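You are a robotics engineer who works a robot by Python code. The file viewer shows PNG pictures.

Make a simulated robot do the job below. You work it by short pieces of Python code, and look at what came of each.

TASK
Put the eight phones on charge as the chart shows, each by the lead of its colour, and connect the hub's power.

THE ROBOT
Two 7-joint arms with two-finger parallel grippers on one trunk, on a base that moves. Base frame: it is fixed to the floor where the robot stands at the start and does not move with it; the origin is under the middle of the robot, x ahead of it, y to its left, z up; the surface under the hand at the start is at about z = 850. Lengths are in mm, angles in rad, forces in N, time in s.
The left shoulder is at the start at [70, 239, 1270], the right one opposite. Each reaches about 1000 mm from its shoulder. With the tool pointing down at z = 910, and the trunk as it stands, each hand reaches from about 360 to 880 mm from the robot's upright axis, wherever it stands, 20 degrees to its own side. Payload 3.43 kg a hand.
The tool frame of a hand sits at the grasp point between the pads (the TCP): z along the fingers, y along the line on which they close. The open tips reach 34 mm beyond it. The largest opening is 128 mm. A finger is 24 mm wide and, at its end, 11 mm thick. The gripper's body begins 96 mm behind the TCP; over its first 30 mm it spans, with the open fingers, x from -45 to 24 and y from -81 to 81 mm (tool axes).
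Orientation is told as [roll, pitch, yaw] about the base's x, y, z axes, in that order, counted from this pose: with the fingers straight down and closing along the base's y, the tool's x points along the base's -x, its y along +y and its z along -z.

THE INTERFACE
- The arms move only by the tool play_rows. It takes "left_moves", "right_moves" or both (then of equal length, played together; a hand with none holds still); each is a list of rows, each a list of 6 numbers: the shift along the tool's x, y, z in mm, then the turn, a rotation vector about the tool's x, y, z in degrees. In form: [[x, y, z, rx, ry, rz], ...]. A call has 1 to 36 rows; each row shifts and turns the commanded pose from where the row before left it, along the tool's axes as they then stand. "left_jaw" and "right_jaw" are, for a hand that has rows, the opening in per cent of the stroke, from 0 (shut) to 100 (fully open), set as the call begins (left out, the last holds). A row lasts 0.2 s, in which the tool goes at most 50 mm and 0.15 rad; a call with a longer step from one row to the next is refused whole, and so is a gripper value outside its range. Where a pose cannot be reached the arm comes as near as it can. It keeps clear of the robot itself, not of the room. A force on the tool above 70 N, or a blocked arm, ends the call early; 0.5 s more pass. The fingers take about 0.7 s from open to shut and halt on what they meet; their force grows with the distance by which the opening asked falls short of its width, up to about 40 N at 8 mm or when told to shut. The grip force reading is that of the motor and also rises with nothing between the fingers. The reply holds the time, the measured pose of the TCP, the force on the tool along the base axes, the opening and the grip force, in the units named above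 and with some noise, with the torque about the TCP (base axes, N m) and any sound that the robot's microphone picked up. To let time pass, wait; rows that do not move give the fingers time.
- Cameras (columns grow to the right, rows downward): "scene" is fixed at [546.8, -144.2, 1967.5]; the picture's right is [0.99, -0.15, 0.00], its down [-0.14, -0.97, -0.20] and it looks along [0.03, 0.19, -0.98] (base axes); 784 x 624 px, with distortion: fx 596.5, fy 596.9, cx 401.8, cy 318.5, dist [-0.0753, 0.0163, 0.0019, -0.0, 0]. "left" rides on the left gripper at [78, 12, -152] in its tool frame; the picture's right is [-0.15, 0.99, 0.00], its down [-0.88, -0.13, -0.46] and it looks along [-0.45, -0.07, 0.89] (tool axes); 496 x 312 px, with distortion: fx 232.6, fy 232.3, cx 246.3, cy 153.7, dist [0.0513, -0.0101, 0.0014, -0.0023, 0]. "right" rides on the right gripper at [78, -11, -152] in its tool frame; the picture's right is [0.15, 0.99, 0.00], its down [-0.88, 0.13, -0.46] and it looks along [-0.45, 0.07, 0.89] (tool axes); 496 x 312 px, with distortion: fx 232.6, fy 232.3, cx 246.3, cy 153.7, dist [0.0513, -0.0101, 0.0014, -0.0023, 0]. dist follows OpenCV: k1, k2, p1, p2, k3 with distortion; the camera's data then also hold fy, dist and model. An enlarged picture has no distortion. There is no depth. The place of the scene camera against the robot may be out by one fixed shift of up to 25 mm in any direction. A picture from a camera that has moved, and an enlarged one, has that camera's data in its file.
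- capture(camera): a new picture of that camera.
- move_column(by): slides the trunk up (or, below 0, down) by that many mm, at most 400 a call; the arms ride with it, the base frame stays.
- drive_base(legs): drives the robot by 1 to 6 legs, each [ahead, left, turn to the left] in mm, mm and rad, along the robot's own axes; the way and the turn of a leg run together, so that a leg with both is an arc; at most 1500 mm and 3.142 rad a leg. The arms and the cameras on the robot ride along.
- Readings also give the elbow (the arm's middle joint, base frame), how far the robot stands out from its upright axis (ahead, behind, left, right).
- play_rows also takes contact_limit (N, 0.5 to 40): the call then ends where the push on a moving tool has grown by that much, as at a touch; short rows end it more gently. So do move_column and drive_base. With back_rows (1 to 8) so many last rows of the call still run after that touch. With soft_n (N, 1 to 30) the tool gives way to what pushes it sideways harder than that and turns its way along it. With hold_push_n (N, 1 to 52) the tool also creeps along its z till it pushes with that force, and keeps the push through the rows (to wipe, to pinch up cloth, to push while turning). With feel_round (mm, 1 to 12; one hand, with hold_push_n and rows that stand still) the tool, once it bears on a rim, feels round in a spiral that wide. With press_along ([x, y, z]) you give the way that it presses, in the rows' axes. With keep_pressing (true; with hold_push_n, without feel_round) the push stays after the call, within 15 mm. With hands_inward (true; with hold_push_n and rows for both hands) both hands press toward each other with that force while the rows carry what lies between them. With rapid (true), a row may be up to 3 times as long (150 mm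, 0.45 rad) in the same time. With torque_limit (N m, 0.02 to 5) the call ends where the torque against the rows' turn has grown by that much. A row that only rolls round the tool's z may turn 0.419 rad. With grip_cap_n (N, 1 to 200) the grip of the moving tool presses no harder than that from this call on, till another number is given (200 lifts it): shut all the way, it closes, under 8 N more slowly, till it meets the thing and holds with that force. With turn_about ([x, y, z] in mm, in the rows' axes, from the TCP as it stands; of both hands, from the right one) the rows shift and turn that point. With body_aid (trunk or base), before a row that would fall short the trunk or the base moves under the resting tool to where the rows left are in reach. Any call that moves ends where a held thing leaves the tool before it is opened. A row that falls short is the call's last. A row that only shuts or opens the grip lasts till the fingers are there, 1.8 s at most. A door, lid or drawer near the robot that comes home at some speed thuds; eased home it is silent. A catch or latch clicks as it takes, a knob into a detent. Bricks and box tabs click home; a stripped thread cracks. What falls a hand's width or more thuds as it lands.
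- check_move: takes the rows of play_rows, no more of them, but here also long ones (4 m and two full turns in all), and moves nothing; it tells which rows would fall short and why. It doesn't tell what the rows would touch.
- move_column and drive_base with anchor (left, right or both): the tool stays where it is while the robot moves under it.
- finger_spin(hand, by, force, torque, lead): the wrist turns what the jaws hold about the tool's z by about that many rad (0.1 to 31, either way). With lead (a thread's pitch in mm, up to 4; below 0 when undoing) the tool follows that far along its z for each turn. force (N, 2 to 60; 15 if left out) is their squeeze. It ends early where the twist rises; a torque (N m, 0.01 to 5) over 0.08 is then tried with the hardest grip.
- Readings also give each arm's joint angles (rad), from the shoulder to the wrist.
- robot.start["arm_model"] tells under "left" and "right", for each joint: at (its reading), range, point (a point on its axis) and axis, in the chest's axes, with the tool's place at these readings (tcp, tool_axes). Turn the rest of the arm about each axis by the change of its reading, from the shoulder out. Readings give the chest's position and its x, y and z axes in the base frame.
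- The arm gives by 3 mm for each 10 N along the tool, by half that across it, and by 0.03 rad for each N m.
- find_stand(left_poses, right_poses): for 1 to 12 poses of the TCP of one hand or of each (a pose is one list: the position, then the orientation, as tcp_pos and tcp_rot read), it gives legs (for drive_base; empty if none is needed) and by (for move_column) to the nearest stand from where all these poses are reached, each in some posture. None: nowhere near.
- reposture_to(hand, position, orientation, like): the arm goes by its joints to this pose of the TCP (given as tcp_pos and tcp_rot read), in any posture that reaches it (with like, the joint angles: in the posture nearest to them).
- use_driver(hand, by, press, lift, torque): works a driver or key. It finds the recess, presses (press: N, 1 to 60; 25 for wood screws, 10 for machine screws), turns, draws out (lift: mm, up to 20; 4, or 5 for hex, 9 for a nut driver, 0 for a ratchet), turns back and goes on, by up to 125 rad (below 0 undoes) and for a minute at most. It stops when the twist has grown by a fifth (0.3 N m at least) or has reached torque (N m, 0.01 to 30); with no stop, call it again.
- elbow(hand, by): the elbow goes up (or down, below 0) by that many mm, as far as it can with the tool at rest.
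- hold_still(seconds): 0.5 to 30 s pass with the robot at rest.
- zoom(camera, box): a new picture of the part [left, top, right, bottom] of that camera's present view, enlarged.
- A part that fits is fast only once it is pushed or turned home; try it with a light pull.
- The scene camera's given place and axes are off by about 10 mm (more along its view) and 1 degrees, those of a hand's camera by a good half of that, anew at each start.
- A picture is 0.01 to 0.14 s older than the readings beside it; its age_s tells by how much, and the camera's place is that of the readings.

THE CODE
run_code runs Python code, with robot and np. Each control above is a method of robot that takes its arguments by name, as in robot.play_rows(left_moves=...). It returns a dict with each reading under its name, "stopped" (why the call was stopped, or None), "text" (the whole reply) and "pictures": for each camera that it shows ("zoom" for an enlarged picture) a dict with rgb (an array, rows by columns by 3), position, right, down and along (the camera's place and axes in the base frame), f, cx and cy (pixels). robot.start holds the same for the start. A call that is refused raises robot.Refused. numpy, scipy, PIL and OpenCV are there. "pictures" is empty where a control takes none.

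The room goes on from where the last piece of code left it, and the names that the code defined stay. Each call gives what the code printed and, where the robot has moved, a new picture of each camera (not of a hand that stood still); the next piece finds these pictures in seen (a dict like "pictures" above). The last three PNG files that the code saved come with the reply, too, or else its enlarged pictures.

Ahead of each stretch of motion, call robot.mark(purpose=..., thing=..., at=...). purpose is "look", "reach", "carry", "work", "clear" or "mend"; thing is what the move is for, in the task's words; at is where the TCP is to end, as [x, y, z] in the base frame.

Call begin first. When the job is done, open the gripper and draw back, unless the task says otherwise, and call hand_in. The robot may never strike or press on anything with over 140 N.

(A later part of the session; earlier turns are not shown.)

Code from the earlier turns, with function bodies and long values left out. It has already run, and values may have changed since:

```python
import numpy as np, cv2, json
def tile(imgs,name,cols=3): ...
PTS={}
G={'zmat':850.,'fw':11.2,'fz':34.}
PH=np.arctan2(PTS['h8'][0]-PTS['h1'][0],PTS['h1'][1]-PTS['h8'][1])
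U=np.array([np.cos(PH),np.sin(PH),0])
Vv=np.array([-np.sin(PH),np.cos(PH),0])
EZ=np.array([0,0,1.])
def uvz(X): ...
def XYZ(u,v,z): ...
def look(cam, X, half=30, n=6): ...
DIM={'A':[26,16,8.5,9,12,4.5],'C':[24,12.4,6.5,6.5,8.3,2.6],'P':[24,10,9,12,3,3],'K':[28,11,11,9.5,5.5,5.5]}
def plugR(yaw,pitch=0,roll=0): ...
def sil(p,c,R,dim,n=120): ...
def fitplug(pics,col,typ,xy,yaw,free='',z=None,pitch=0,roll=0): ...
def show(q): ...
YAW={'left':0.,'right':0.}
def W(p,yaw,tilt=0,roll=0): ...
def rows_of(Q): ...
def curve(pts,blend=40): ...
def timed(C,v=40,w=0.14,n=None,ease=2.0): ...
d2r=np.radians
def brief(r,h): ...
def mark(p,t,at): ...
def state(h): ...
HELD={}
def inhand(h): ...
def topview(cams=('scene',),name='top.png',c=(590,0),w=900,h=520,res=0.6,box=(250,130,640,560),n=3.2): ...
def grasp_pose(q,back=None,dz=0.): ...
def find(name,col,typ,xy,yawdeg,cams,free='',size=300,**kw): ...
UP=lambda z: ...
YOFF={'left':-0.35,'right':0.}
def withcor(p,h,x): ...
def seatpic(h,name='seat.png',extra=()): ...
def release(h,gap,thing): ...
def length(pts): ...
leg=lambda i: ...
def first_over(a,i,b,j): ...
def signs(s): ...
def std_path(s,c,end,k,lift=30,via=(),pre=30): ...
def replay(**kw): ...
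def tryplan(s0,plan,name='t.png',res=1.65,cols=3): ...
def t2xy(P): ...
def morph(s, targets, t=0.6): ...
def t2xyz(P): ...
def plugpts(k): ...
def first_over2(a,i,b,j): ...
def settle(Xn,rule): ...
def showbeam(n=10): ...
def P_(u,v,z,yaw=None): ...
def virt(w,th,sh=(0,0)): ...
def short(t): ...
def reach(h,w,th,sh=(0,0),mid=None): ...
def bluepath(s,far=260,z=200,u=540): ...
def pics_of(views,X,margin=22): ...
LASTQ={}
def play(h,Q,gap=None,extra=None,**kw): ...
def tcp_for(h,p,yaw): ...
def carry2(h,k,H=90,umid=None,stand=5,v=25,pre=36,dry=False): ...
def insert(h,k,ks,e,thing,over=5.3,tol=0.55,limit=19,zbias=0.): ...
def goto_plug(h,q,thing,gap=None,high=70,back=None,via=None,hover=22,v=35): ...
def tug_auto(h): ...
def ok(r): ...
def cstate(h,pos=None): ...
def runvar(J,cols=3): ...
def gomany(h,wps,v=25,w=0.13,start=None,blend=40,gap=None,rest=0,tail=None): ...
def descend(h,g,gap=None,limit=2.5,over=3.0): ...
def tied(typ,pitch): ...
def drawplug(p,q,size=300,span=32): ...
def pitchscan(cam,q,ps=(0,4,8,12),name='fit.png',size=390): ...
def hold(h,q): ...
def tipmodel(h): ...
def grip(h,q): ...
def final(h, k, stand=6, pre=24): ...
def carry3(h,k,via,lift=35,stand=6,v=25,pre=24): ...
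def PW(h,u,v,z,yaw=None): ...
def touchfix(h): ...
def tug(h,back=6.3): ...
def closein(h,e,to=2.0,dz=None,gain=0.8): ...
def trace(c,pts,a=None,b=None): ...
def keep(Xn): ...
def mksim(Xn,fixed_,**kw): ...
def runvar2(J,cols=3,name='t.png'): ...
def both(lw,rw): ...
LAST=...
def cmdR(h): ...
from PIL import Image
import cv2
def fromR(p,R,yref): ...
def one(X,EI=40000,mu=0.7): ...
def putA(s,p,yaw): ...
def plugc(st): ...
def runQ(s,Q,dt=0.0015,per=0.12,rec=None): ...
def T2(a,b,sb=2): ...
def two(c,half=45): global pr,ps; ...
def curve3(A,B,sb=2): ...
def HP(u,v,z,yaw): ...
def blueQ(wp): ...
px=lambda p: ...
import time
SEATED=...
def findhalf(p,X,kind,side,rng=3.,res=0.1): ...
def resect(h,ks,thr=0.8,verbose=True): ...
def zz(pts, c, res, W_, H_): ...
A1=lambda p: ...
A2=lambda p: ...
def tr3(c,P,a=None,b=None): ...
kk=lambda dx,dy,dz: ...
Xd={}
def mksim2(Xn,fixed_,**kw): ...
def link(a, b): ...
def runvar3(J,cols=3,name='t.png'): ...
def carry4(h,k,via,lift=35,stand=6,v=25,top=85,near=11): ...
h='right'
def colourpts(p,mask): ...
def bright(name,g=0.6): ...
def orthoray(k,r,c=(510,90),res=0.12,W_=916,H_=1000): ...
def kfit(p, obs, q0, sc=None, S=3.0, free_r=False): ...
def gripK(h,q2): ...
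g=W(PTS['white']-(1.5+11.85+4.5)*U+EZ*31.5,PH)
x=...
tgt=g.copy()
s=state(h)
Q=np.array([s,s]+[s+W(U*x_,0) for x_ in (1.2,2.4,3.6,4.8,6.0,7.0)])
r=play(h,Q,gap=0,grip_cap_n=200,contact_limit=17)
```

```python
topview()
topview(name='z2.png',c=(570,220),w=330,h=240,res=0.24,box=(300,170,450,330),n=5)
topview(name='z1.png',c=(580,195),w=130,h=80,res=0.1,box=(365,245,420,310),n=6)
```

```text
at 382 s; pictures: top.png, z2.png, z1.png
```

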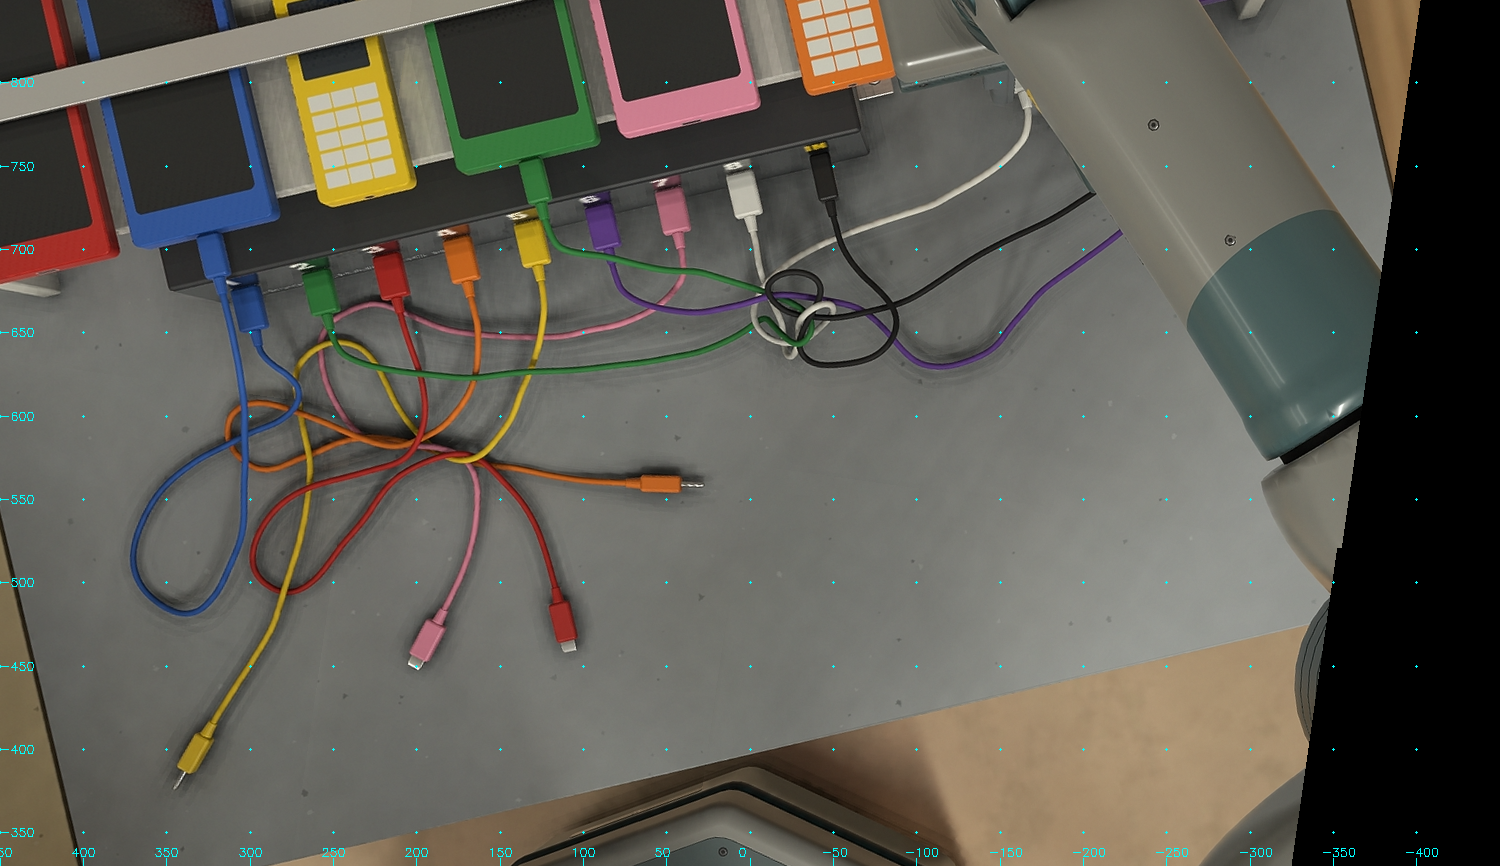

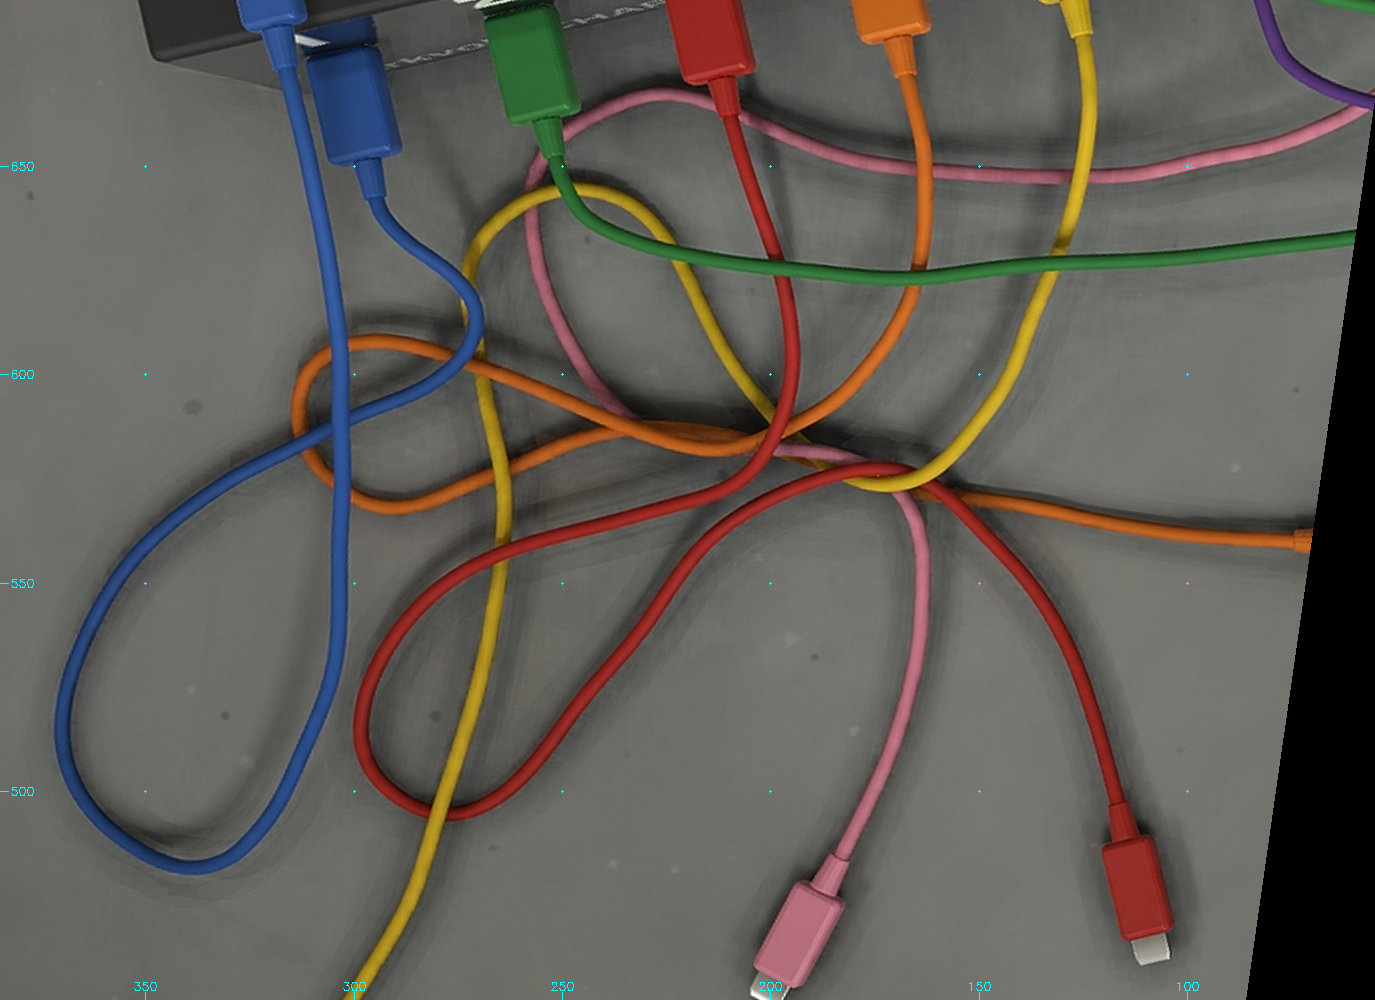

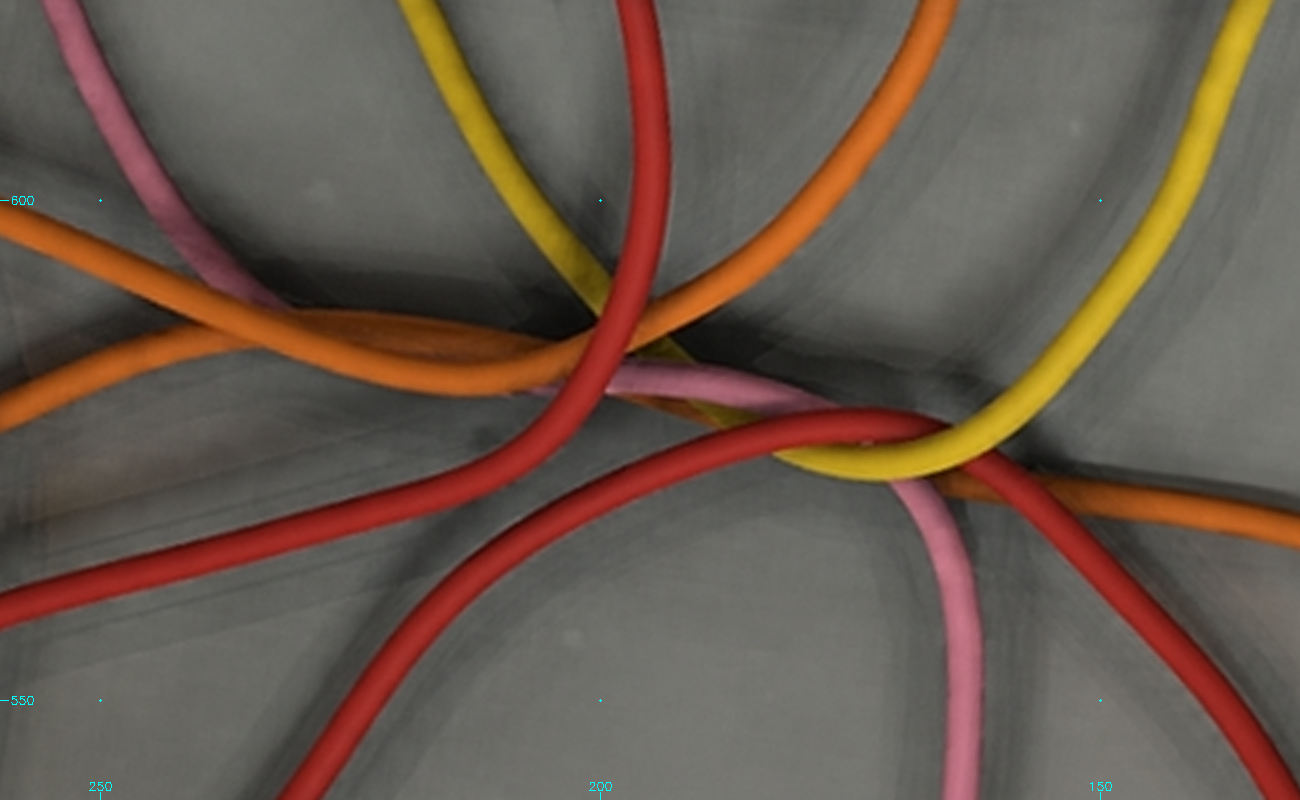

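```python
import ropesim as rs
A3=lambda p:zz(p,(580,195),0.1,1300,800)
Xd['orange']=tr3('orange',A2([(922,150,36),(918,280,24),(860,380,16)])+A3([(640,328,14),(470,380,11),(280,330,9.5),(100,255,8)])+A2([(480,362,7),(380,342,3),(305,380,2),(305,450,2),(380,508,2),(500,475,2)])+A3([(130,360,3.5),(290,322,5.7),(480,338,2.5),(640,398,1.8),(800,450,1.8),(960,487,1.8),(1200,515,1.8)])+[(600,482,3),(640,484,5),(682,484,5)],a='h4')
Xd['red']=tr3('red',A2([(755,200,36),(790,330,26)])+A3([(620,330,19),(480,485,13)])+A2([(600,525,8),(490,560,7),(385,645,2),(360,740,2),(410,805,2),(480,810,2),(560,720,2),(660,600,2)])+A3([(520,540,5),(740,440,10),(870,422,11),(970,450,9),(1080,530,6)])+A2([(1060,630,2),(1110,780,2),(1125,845,3.4),(1143,935,3.4)]),a='h3')
Xd['pink']=tr3('pink',[(682,275,30),(660,308,15),(610,327,4),(540,337,2)]+A2([(950,172,2),(800,140,2),(670,95,2),(560,140,2),(532,220,2),(560,330,2)])+A3([(200,245,1.8),(300,315,1.8),(420,370,2),(530,386,4.5),(630,376,7.5),(730,383,8),(830,415,6.5),(915,495,5.5)])+A2([(922,570,2),(905,710,2),(850,835,2),(822,893,3.4),(778,980,3.4)]),a='h7')
Xd['yellow']=tr3('yellow',A2([(1088,110,38),(1060,250,26),(1010,370,18)])+A3([(1060,370,16),(960,445,14),(860,465,11),(780,445,6),(700,380,3),(600,300,2)])+A2([(720,330,2),(660,220,4),(570,187,6),(480,245,3),(475,330,2),(500,440,6),(505,540,2),(480,700,2),(440,810,6),(400,920,2)])+[(235,685,2),(207,735,5),(185,770,5)],a='h5')
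Xd['green']=tr3('green',[(345,352,40),(400,372,40),(470,378,36),(540,371,34),(640,363,30),(720,345,32),(765,320,40),(790,342,45),(810,325,50),(790,300,58),(720,280,68),(640,264,90),(570,248,118)],a='h2',b='green')
Xd['purple']=tr3('purple',[(622,290,40),(690,312,42),(770,297,48),(850,303,40),(900,345,10),(950,365,2),(1010,335,10),(1080,265,50),(1150,200,100),(1180,110,125)],a='h6',b='purple')
Xd['white']=tr3('white',[(757,260,38),(775,310,25),(795,355,15),(770,335,30),(752,310,35),(790,258,20),(860,225,30),(940,203,65),(1010,160,110)],a='h8',b='white')
Xd['black']=tr3('black',[(840,240,40),(890,300,38),(880,355,35),(815,355,40),(815,290,80),(785,272,100),(770,300,60),(850,318,35),(930,292,25),(1020,232,30),(1100,185,40)],a='IN',b='OUT')
Xn=np.array([Xd[c] for c in rs.NAMES])
DONE=[('orange',0,'h4'),('pink',0,'h7'),('red',0,'h3'),('yellow',0,'h5'),('green',0,'h2'),('green',1,'green'),('blue',0,'h1'),('blue',1,'blue')]
SIM=mksim2(Xn,DONE)
ids=np.array([i for c in ('white','black','purple') for i in range(rs.NAMES.index(c)*58,rs.NAMES.index(c)*58+58)]+[rs.NAMES.index('green')*58+i for i in range(31,39)])
SIM.fix[('knot',0)]=(ids,SIM.x[ids].copy())
im0=SIM.draw(0.7); SIM.run(0.4); im1=SIM.draw(0.7)
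Image.fromarray(np.vstack([im0[100:660,:1000],im1[100:660,:1000]])).save('t.png')
X_=SIM.x.reshape(9,58,3)
for a,i,b,j in sorted(rs.crossings(X_[:4])):
    za=np.interp(i,np.arange(58),X_[a,:,2]); zb=np.interp(j,np.arange(58),X_[b,:,2]); print(rs.NAMES[a],round(i),'over' if za>zb else 'under',rs.NAMES[b],round(j),end='; ')
```

```text
orange 567
red 561
pink 563
yellow 570
green 550
purple 556
white 436
black 581
orange 6 over pink 19; orange 14 over yellow 20; orange 15 under red 12; orange 19 over pink 36; orange 22 over yellow 33; orange 33 under yellow 36; orange 37 over pink 38; orange 40 under red 13; orange 40 under pink 41; orange 42 under red 42; orange 44 under pink 45; orange 46 under red 46; red 0 under red 2; red 3 over pink 24; red 12 over yellow 21; red 13 over pink 40; red 19 over yellow 38; red 29 under yellow 44; red 42 over yellow 18; red 43 over pink 44; red 44 under yellow 16; pink 0 under pink 2; pink 16 under yellow 7; pink 31 under yellow 29; pink 42 over yellow 19; pink 44 under yellow 17; yellow 1 under yellow 2;
at 382 s; pictures: t.png
```

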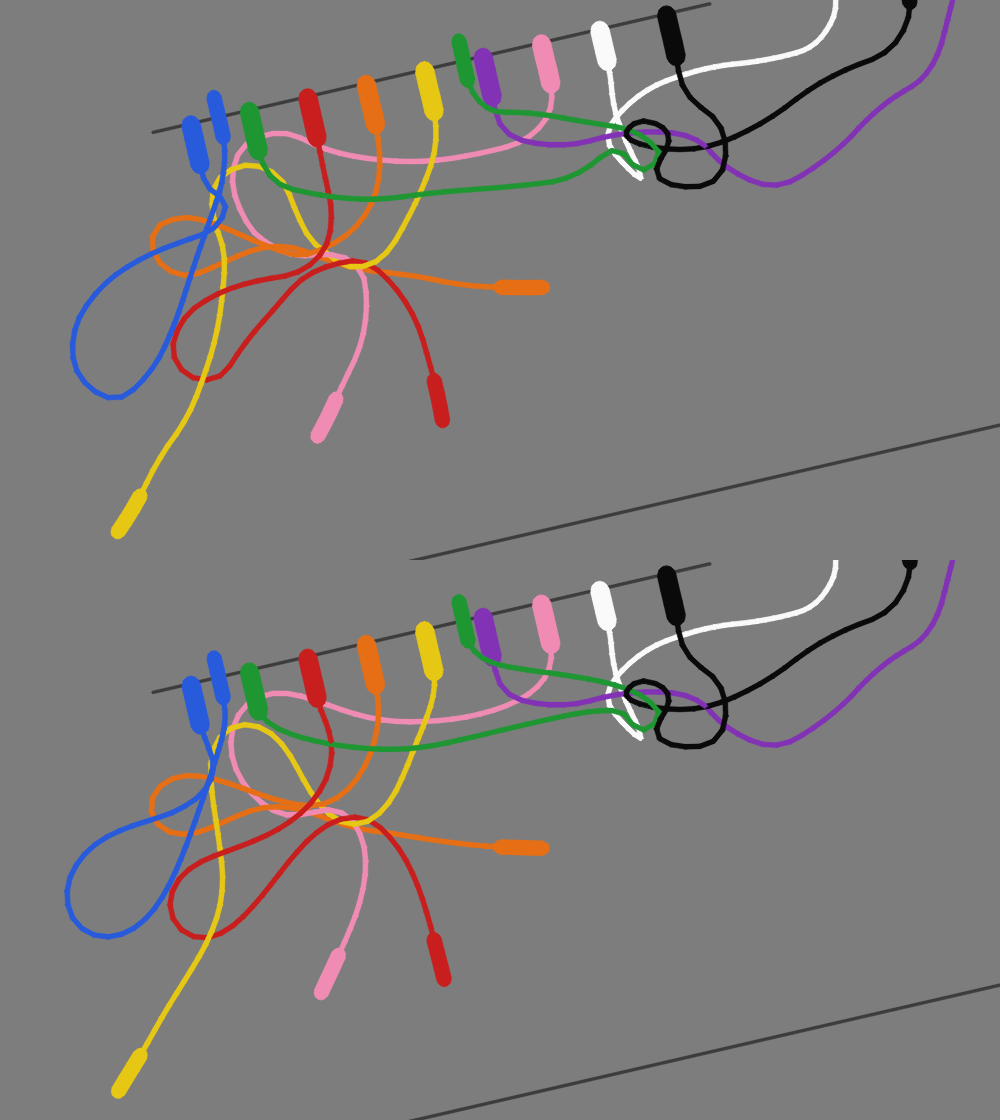

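```python
ST={'o':('orange',1,'orange',[(560,-200,90,-60),(640,-244,150,0)]),
    'r':('red',1,'red',[(500,100,100,-100),(600,196,150,-10)]),
    'y':('yellow',1,'yellow',[(470,150,120,-150),(580,40,160,-30)]),
    'p':('pink',1,'pink',[(470,-20,90,-150),(560,-130,150,-40)])}
par=(40000,0.8,1.2)
J=[(o,[ST[c] for c in o],par) for o in ('oryp','opry','yrpo','ryop','yopr','proy')]
t0=time.time(); R_=runvar3(J,cols=4); print(time.time()-t0)
im=Image.open('t.png'); im.resize((im.width*3//4,im.height*3//4),Image.LANCZOS).save('t.png')
```

```text
('oryp', (40000, 0.8, 1.2))
   orangeS->orange at [559.  53.   4.] yaw -92 pit 0 cov [] block [] T 142/37
   redS->red at [482. 119.   4.] yaw 124 pit 0 cov [] block [] T 60/31
   yellowS->yellow at [430. 308.   4.] yaw 131 pit 0 cov [] block [] T 33/24
   pinkS->pink at [501. 165.   4.] yaw 57 pit 0 cov [] block [] T 59/36
   [('white', 0, ['pink'], [730.0, -2.0, 42.0], 13), ('white', 1, [], [782.0, -160.0, 131.0], 14), ('black', 0, [], [738.0, -49.0, 42.0], 13), ('black', 1, [], [776.0, -213.0, 42.0], 14), ('purple', 0, ['green'], [709.0, 79.0, 42.0], 13), ('purple', 1, [], [799.0, -246.0, 131.0], 14)]
('opry', (40000, 0.8, 1.2))
   orangeS->orange at [559.  53.   4.] yaw -92 pit 0 cov [] block [] T 142/37
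   pinkS->pink at [498. 162.   4.] yaw 121 pit 0 cov [] block [] T 78/47
   redS->red at [482. 116.   4.] yaw 146 pit 0 cov [] block [] T 67/27
   yellowS->yellow at [436. 300.   4.] yaw 129 pit 0 cov [] block [] T 38/18
   [('white', 0, ['pink'], [730.0, -2.0, 42.0], 13), ('white', 1, [], [782.0, -160.0, 131.0], 14), ('black', 0, [], [738.0, -49.0, 42.0], 13), ('black', 1, [], [776.0, -213.0, 42.0], 14), ('purple', 0, ['green'], [709.0, 79.0, 42.0], 13), ('purple', 1, [], [799.0, -246.0, 131.0], 14)]
('yrpo', (40000, 0.8, 1.2))
   yellowS->yellow at [399. 331.   4.] yaw 149 pit 0 cov [] block [] T 28/19
   redS->red at [481. 113.   4.] yaw -166 pit 0 cov [] block [] T 65/27
   pinkS->pink at [476. 190.   4.] yaw 135 pit 0 cov [] block [] T 92/41
   orangeS->orange at [555.  35.   4.] yaw -103 pit 0 cov [] block [] T 140/35
   [('white', 0, ['pink'], [730.0, -2.0, 42.0], 13), ('white', 1, [], [782.0, -160.0, 131.0], 14), ('black', 0, [], [738.0, -49.0, 42.0], 13), ('black', 1, [], [776.0, -213.0, 42.0], 14), ('purple', 0, ['green'], [709.0, 79.0, 42.0], 13), ('purple', 1, [], [799.0, -246.0, 131.0], 14)]
('ryop', (40000, 0.8, 1.2))
   redS->red at [478. 112.   4.] yaw -166 pit 0 cov [] block [] T 64/37
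   yellowS->yellow at [410. 324.   4.] yaw 146 pit 0 cov [] block [] T 37/18
   orangeS->orange at [559.  60.   4.] yaw -93 pit 0 cov [] block [] T 107/34
   pinkS->pink at [467. 195.   4.] yaw 136 pit 0 cov [] block [] T 54/30
   [('white', 0, ['pink'], [730.0, -2.0, 42.0], 13), ('white', 1, [], [782.0, -160.0, 131.0], 14), ('black', 0, [], [738.0, -49.0, 42.0], 13), ('black', 1, [], [776.0, -213.0, 42.0], 14), ('purple', 0, ['green'], [709.0, 79.0, 42.0], 13), ('purple', 1, [], [799.0, -246.0, 131.0], 14)]
('yopr', (40000, 0.8, 1.2))
   yellowS->yellow at [399. 331.   4.] yaw 149 pit 0 cov [] block [] T 28/19
   orangeS->orange at [559.  53.   4.] yaw -92 pit 0 cov [] block [] T 145/37
   pinkS->pink at [517. 141.   4.] yaw 124 pit 0 cov [] block [] T 61/27
   redS->red at [488. 115.   4.] yaw 141 pit 0 cov [] block [] T 73/21
   [('white', 0, ['pink'], [730.0, -2.0, 42.0], 13), ('white', 1, [], [782.0, -160.0, 131.0], 14), ('black', 0, [], [738.0, -49.0, 42.0], 13), ('black', 1, [], [776.0, -213.0, 42.0], 14), ('purple', 0, ['green'], [709.0, 79.0, 42.0], 13), ('purple', 1, [], [799.0, -246.0, 131.0], 14)]
('proy', (40000, 0.8, 1.2))
   pinkS->pink at [468. 190.   4.] yaw 155 pit 0 cov [] block [] T 99/42
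   redS->red at [491. 114.   4.] yaw 177 pit 0 cov [] block [] T 105/66
   orangeS->orange at [552.  56.   4.] yaw -100 pit 0 cov [] block [] T 89/37
   yellowS->yellow at [440. 304.   4.] yaw 145 pit 0 cov [] block [] T 50/36
   [('white', 0, ['pink'], [730.0, -2.0, 42.0], 13), ('white', 1, [], [782.0, -160.0, 131.0], 14), ('black', 0, [], [738.0, -49.0, 42.0], 13), ('black', 1, [], [776.0, -213.0, 42.0], 14), ('purple', 0, ['green'], [709.0, 79.0, 42.0], 13), ('purple', 1, [], [799.0, -246.0, 131.0], 14)]
64.93495798110962
at 382 s; pictures: t.png
```

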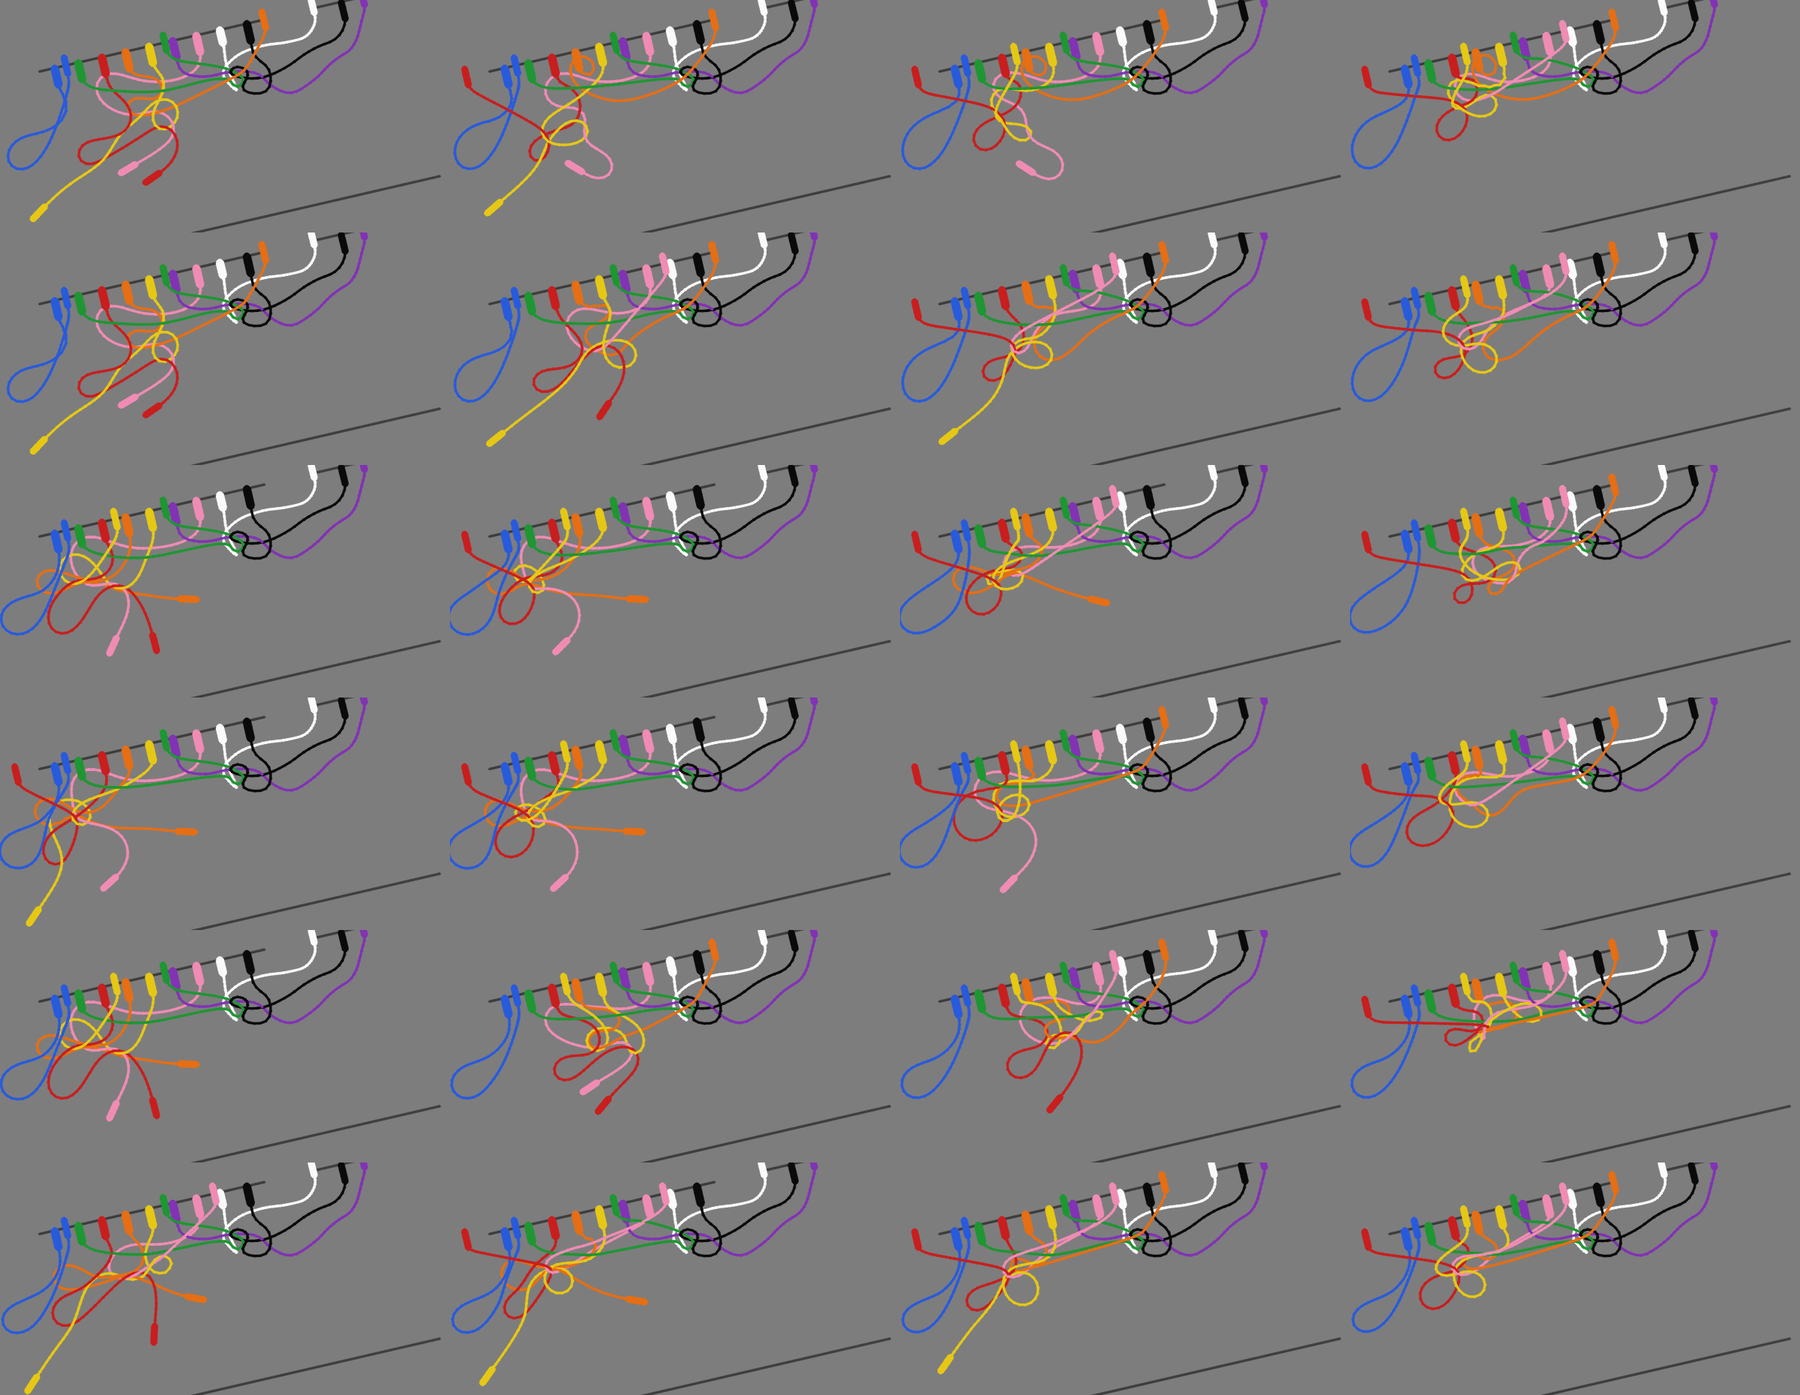

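```python
J=[('yrop',[ST[c] for c in 'yrop'],p_) for p_ in ((40000,0.8,1.2),(25000,0.6,2.0))]
R_=runvar3(J,cols=4)
im=Image.open('t.png'); im.resize((im.width*3//4,im.height*3//4),Image.LANCZOS).save('t.png')
print(YOFF,YAW,state('left'),cstate('left'),LASTQ.get('left'))
q=find('yellowS','yellow','P',(399,333),150,['scene'],size=400)
```

```text
('yrop', (40000, 0.8, 1.2))
   yellowS->yellow at [399. 331.   4.] yaw 149 pit 0 cov [] block [] T 28/19
   redS->red at [481. 113.   4.] yaw -166 pit 0 cov [] block [] T 65/27
   orangeS->orange at [559.  55.   4.] yaw -92 pit 0 cov [] block [] T 101/32
   pinkS->pink at [476. 191.   4.] yaw 129 pit 0 cov [] block [] T 60/32
   [('white', 0, ['pink'], [730.0, -2.0, 42.0], 13), ('white', 1, [], [782.0, -160.0, 131.0], 14), ('black', 0, [], [738.0, -49.0, 42.0], 13), ('black', 1, [], [776.0, -213.0, 42.0], 14), ('purple', 0, ['green'], [709.0, 79.0, 42.0], 13), ('purple', 1, [], [799.0, -246.0, 131.0], 14)]
('yrop', (25000, 0.6, 2.0))
   yellowS->yellow at [399. 331.   4.] yaw 149 pit 0 cov [] block [] T 26/20
   redS->red at [480. 113.   4.] yaw -166 pit 0 cov [] block [] T 92/25
   orangeS->orange at [560.  64.   4.] yaw -94 pit 0 cov [] block [] T 135/36
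   pinkS->pink at [482. 186.   4.] yaw 165 pit 0 cov [] block [] T 75/26
   [('white', 0, ['pink'], [730.0, -2.0, 42.0], 13), ('white', 1, [], [782.0, -160.0, 131.0], 14), ('black', 0, [], [738.0, -49.0, 42.0], 13), ('black', 1, [], [776.0, -213.0, 42.0], 14), ('purple', 0, ['green'], [709.0, 79.0, 42.0], 13), ('purple', 1, [], [799.0, -246.0, 131.0], 14)]
{'left': -0.35, 'right': -0.1} {'left': 0.517, 'right': np.float64(0.226)} [ 167.1   751.8  1132.      0.52   -0.      0.  ] [ 167.1   751.8  1132.      0.52    0.     -0.  ] [ 400.    530.   1130.      0.17    0.      0.  ]
yellowS x 398.57 y 331.64 z 853.62 yaw 150.44 pitch 0.00 roll 0.00 L 24.00 W 10.00 T 10.00 score 0.49
at 382 s; pictures: t.png, fit.png
```

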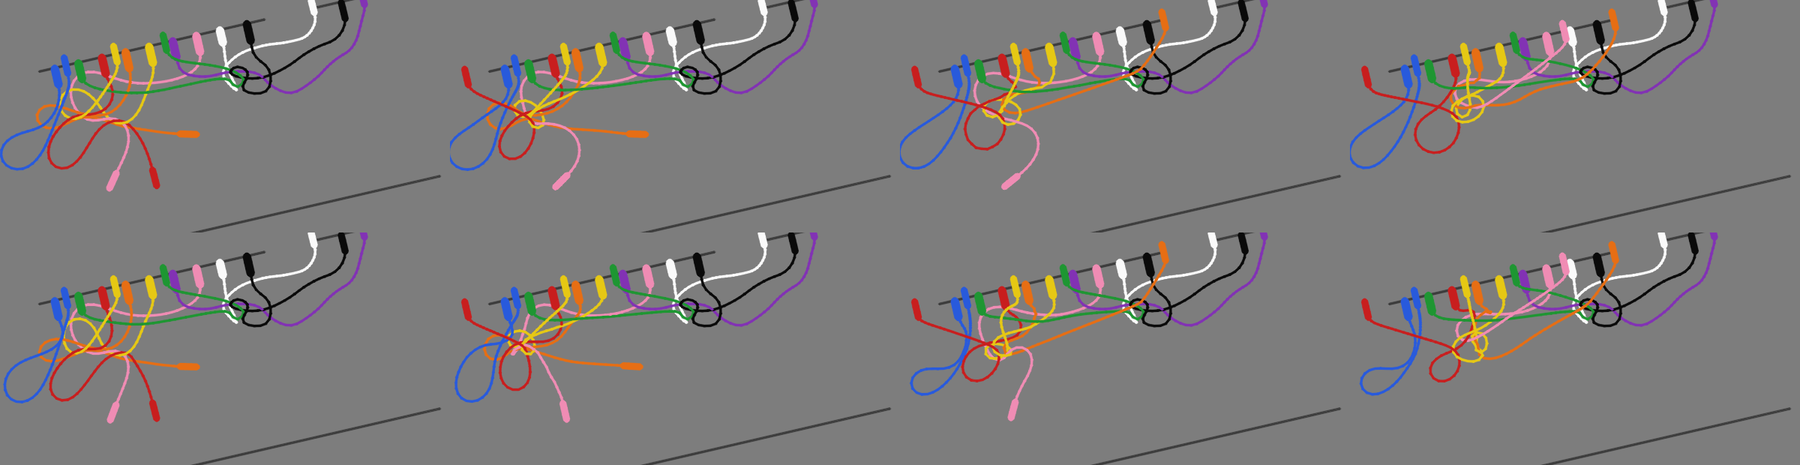

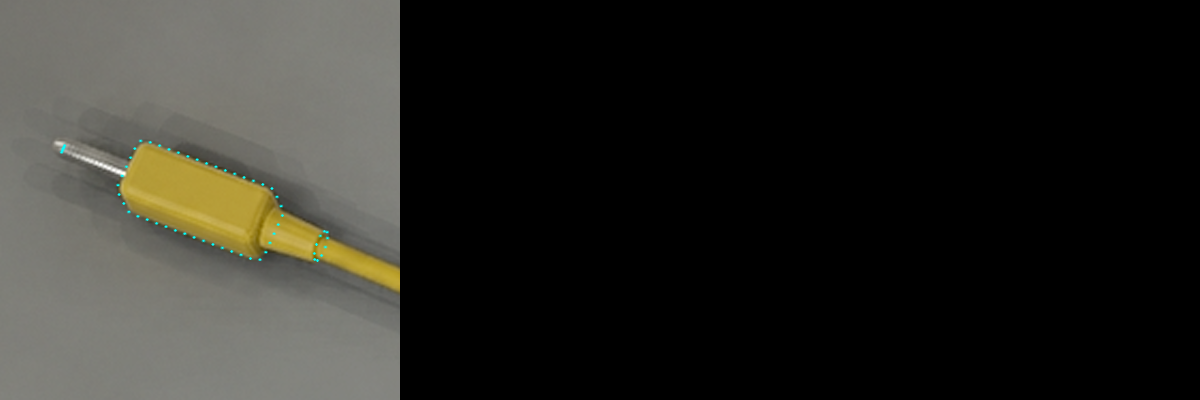

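```python
def play2(QL,QR,gl=None,gr=None,**kw):
    global LAST
    a=dict(left_moves=rows_of(QL),right_moves=rows_of(QR))
    if gl is not None: a['left_jaw']=gl/1.28
    if gr is not None: a['right_jaw']=gr/1.28
    r=robot.play_rows(**a,**kw); LAST=r
    for hh,Q_ in (('left',QL),('right',QR)):
        YAW[hh]=Q_[-1][3]; LASTQ[hh]=Q_[-1].copy(); brief(r,hh); e_=state(hh)-Q_[-1]; print('   err',e_[:3],np.degrees(e_[3:]))
    return r
def pad(Q,n,front=0): return np.vstack([Q[:1]]*front+[Q]+[Q[-1:]]*(n-len(Q)-front))
q['yaw']-=2*np.pi; g=grasp_pose(q); print(g)
sl=state('left'); w3=g+UP(80); w3[3]+=0.2
QL=timed(curve([sl,W([290,540,1125],d2r(-75)),w3,g+UP(26)],[70,35]),32,0.145); print(len(QL))
sr=state('right')
QR=timed(curve([sr,sr+UP(30)-W(3*U,0),sr+UP(45)-W(50*U,0.1),W(XYZ(590,-330,0)*[1,1,0]+[0,0,1060],d2r(-45))],[12,30]),18,0.12); print(len(QR))
n=max(len(QL),len(QR)); ck=robot.check_move(left_moves=rows_of(pad(QL,n)),right_moves=rows_of(pad(QR,n)))['text']; print(ck)
if 'every row' in ck and n<=37:
    release('right',22,'white lead')
    sr=state('right'); QR=timed(curve([sr,sr+UP(30)-W(3*U,0),sr+UP(45)-W(50*U,0.1),W(XYZ(590,-330,0)*[1,1,0]+[0,0,1060],d2r(-45))],[12,30]),18,0.12)
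    mark('reach','yellow lead, phone plug',g)
    r=play2(pad(QL,n),pad(QR,n),gl=21)
    h='left'
    q=find('yellowS','yellow','P',(q['x'],q['y']),np.degrees(q['yaw']),['left'],size=400)
    out,ims=pitchscan('left',q,ps=(0,4,8),name='fit.png')
```

```text
[401.18 330.16 884.5   -3.66   0.     0.  ]
32
15
every row is in reach
t 382.4 stop None | pos [775.5, -161.1, 1010.5] rot [0.003, 0.006, 0.222] F [0.5, 0.0, -0.1] M [0.01, 0.01, -0.03] gap 22.2 grip 0.1 | right joints allow a turn about the tool's z of: [5.76, -0.175]
t 390.0 stop None | pos [398.3, 329.5, 909.1] rot [0.0, -0.002, 2.622] F [-0.5, 0.0, 0.7] M [0.01, 0.0, -0.02] gap 20.6 grip 0.0 | left joints allow a turn about the tool's z of: [0.698, -5.585] / right joints allow a turn about the tool's z of: [4.538, -1.396]
   err [-2.88 -0.66 -1.4 ] [-0.21  0.11  0.  ]
t 390.0 stop None | pos [650.8, -189.3, 1059.3] rot [-0.002, 0.0, -0.781] F [-0.6, -0.1, 0.5] M [-0.01, -0.02, 0.0] gap 22.2 grip 0.0 | left joints allow a turn about the tool's z of: [0.698, -5.585] / right joints allow a turn about the tool's z of: [4.538, -1.396]
   err [ 1.53 -1.03 -0.7 ] [ 0.25 -0.   -0.11]
yellowS x 397.67 y 331.65 z 853.62 yaw -209.45 pitch 0.00 roll 0.00 L 24.00 W 10.00 T 10.00 score 0.38
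0 x 397.67 y 331.61 z 853.62 yaw -209.46 pitch 0.00 roll 0.00 L 24.00 W 10.00 T 10.00 score 0.38
4 x 397.85 y 331.43 z 854.36 yaw -209.76 pitch 4.00 roll 0.00 L 24.00 W 10.00 T 10.00 score 0.39
8 x 397.97 y 331.30 z 855.08 yaw -210.03 pitch 8.00 roll 0.00 L 24.00 W 10.00 T 10.00 score 0.40
at 390 s; pictures: scene, right, left, fit.png
```

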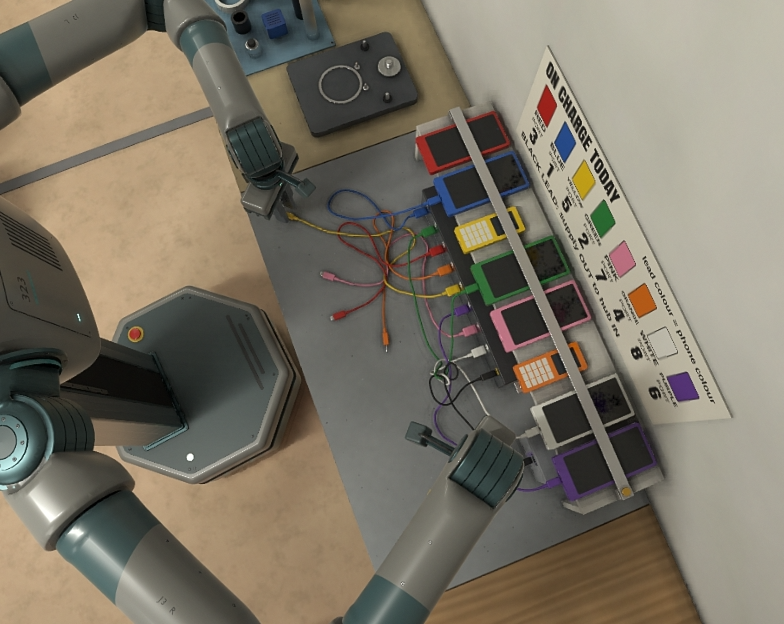

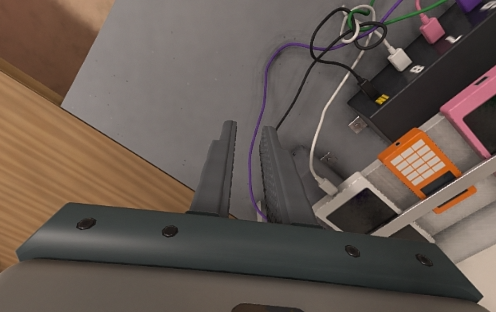

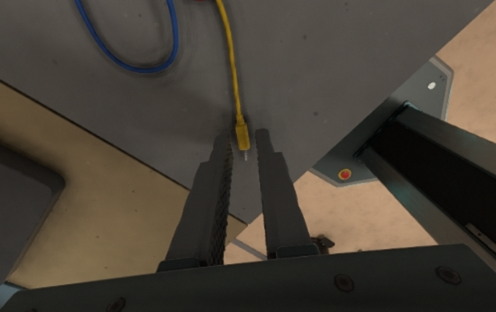

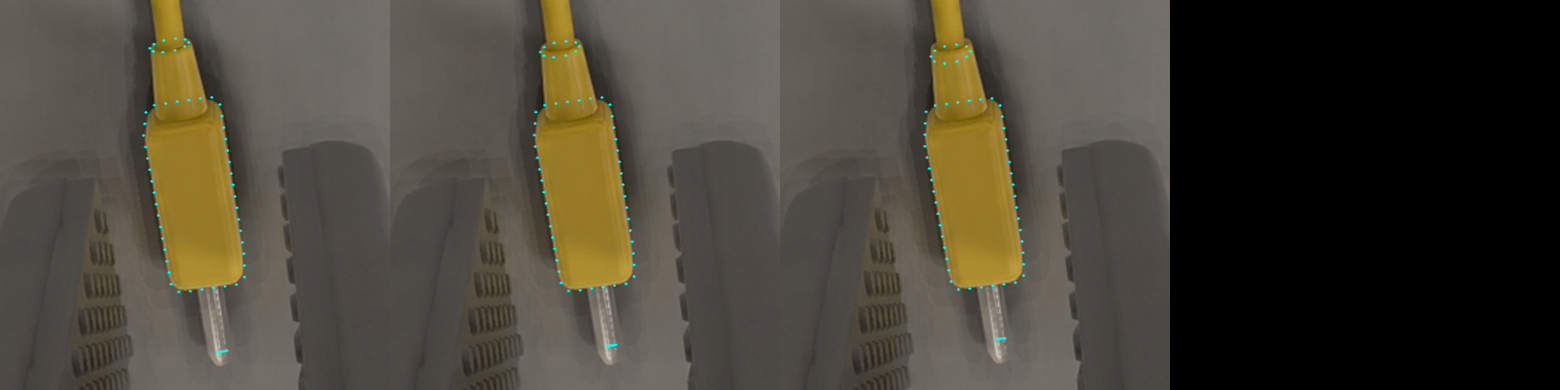

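```python
pl=look('left',[q['x'],q['y'],q['z']],half=26); pz=look('scene',[559.5,52.5,G['zmat']+5],half=26); py=look('scene',[q['x'],q['y'],q['z']],half=26)
for T_ in (8.5,9.0,9.5,10.0):
    DIM['P'][2]=T_; DIM['P'][1]=T_
    f1=fitplug([pl],'yellow','P',(q['x'],q['y']),q['yaw'],free='L W'); f2=fitplug([pz],'orange','P',(559.5,52.5),d2r(-90),free='L W')
    print(T_,show(f1)); print('   ',show(f2))
DIM['P'][1]=DIM['P'][2]=9.3; DIM['P'][0]=23.6; DIM['P'][3]=14
f1=fitplug([pl],'yellow','P',(q['x'],q['y']),q['yaw']); f2=fitplug([pz],'orange','P',(559.5,52.5),d2r(-90)); f3=fitplug([py],'yellow','P',(q['x'],q['y']),q['yaw'])
tile([drawplug(pl,f1,600,30),drawplug(pz,f2,600,30),drawplug(py,f3,600,30)],'fit.png',3)
```

```text
8.5 x 397.25 y 331.96 z 852.87 yaw -210.44 pitch 0.00 roll 0.00 L 24.29 W 10.68 T 8.50 score 0.48
    x 559.79 y 53.10 z 852.87 yaw -91.86 pitch 0.00 roll 0.00 L 23.55 W 10.79 T 8.50 score 0.49
9.0 x 397.37 y 331.86 z 853.12 yaw -210.36 pitch 0.00 roll 0.00 L 24.07 W 10.64 T 9.00 score 0.48
    x 559.79 y 53.05 z 853.12 yaw -91.87 pitch 0.00 roll 0.00 L 23.45 W 10.78 T 9.00 score 0.49
9.5 x 397.47 y 331.77 z 853.37 yaw -210.28 pitch 0.00 roll 0.00 L 23.84 W 10.60 T 9.50 score 0.48
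    x 559.79 y 53.00 z 853.37 yaw -91.87 pitch 0.00 roll 0.00 L 23.37 W 10.77 T 9.50 score 0.49
10.0 x 397.58 y 331.68 z 853.62 yaw -210.19 pitch 0.00 roll 0.00 L 23.63 W 10.57 T 10.00 score 0.49
    x 559.79 y 52.96 z 853.62 yaw -91.88 pitch 0.00 roll 0.00 L 23.30 W 10.77 T 10.00 score 0.49
at 390 s; pictures: fit.png
```

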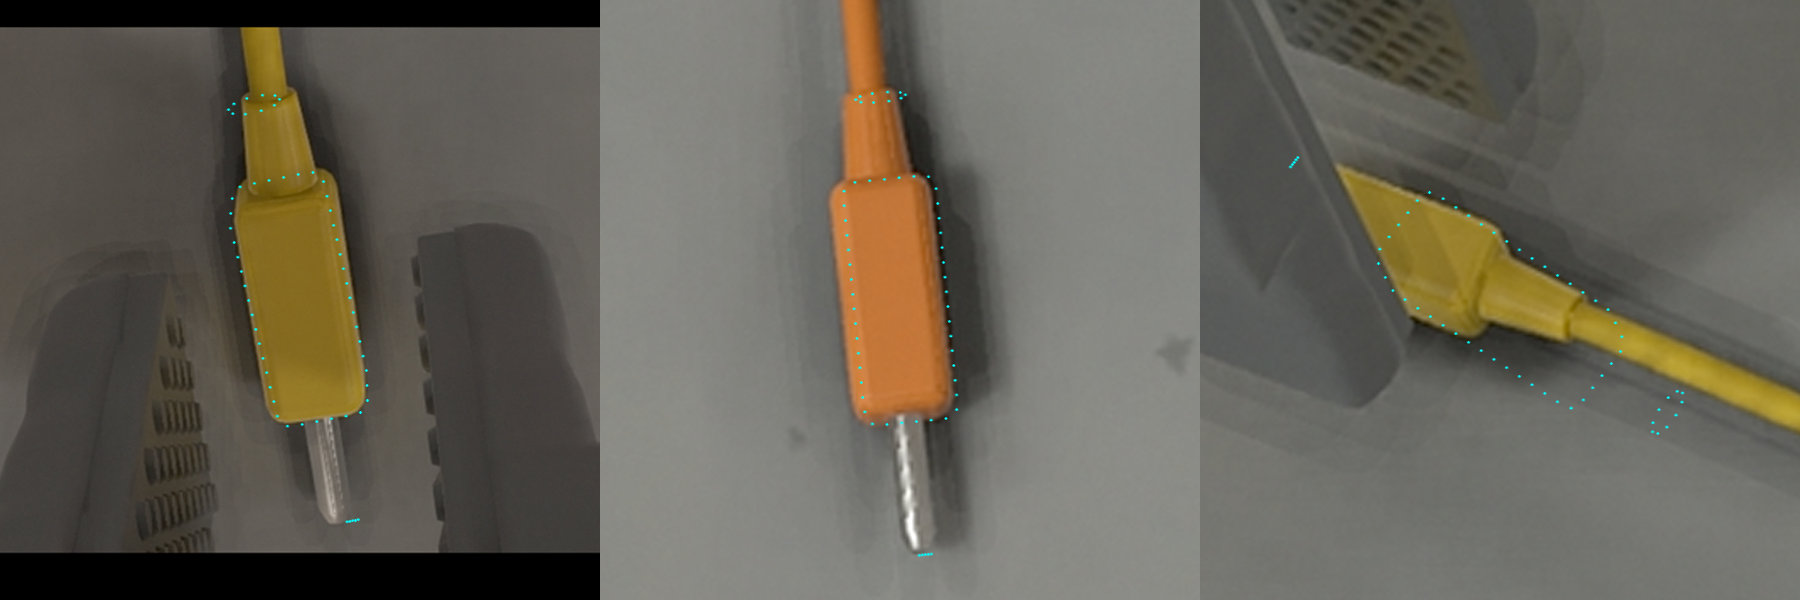

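```python
DIM['P'][:]=[23.4,10.6,10,14,3.5,3.5]
q=fitplug([pl],'yellow','P',(q['x'],q['y']),q['yaw']); print(show(q))
g=grasp_pose(q)
r=descend(h,g,gap=19,over=2.0); touched=r['stopped'] is not None
grip(h,q)
if touched: touchfix(h)
print(HELD[h]['c'],HELD[h]['z0'])
```

```text
x 397.52 y 331.72 z 853.62 yaw -210.26 pitch 0.00 roll 0.00 L 23.40 W 10.60 T 10.00 score 0.48
t 394.2 stop stopped in row 18 (left hand): the force on the tool changed by as much as was asked; the commanded pose now lies on the row's line, as far along as the tool got | pos [397.2, 331.8, 894.5] rot [-0.003, 0.002, -1.571] F [-0.5, -0.3, 0.9] M [-0.01, -0.02, 0.01] gap 18.7 grip 0.0 | left joints allow a turn about the tool's z of: [2.793, -3.491] / stopped in row 18 (left hand): the force on the tool changed by as much as was asked; the commanded pose now lies on the row's line, as far along as the tool got
   err [-3.17  1.74 11.95] [120.24  -0.11  -0.17]
before grip x 397.81 y 332.37 z 853.62 yaw -210.32 pitch 0.00 roll 0.00 L 23.40 W 10.60 T 10.00 score 0.30 in tool [ 0.48  0.73 40.88]
t 394.8 stop None | pos [396.9, 331.7, 894.7] rot [0.003, 0.001, -1.57] F [0.0, 0.1, -0.4] M [-0.02, -0.02, 0.01] gap 0.1 grip 31.5 | left joints allow a turn about the tool's z of: [2.793, -3.491] / left_mean force: [-0.04, -0.13, 0.23]
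touch fix -10.100000000000023
[ 4.83 -0.35 30.78] 894.5
at 395 s; pictures: scene, left, fit.png
```

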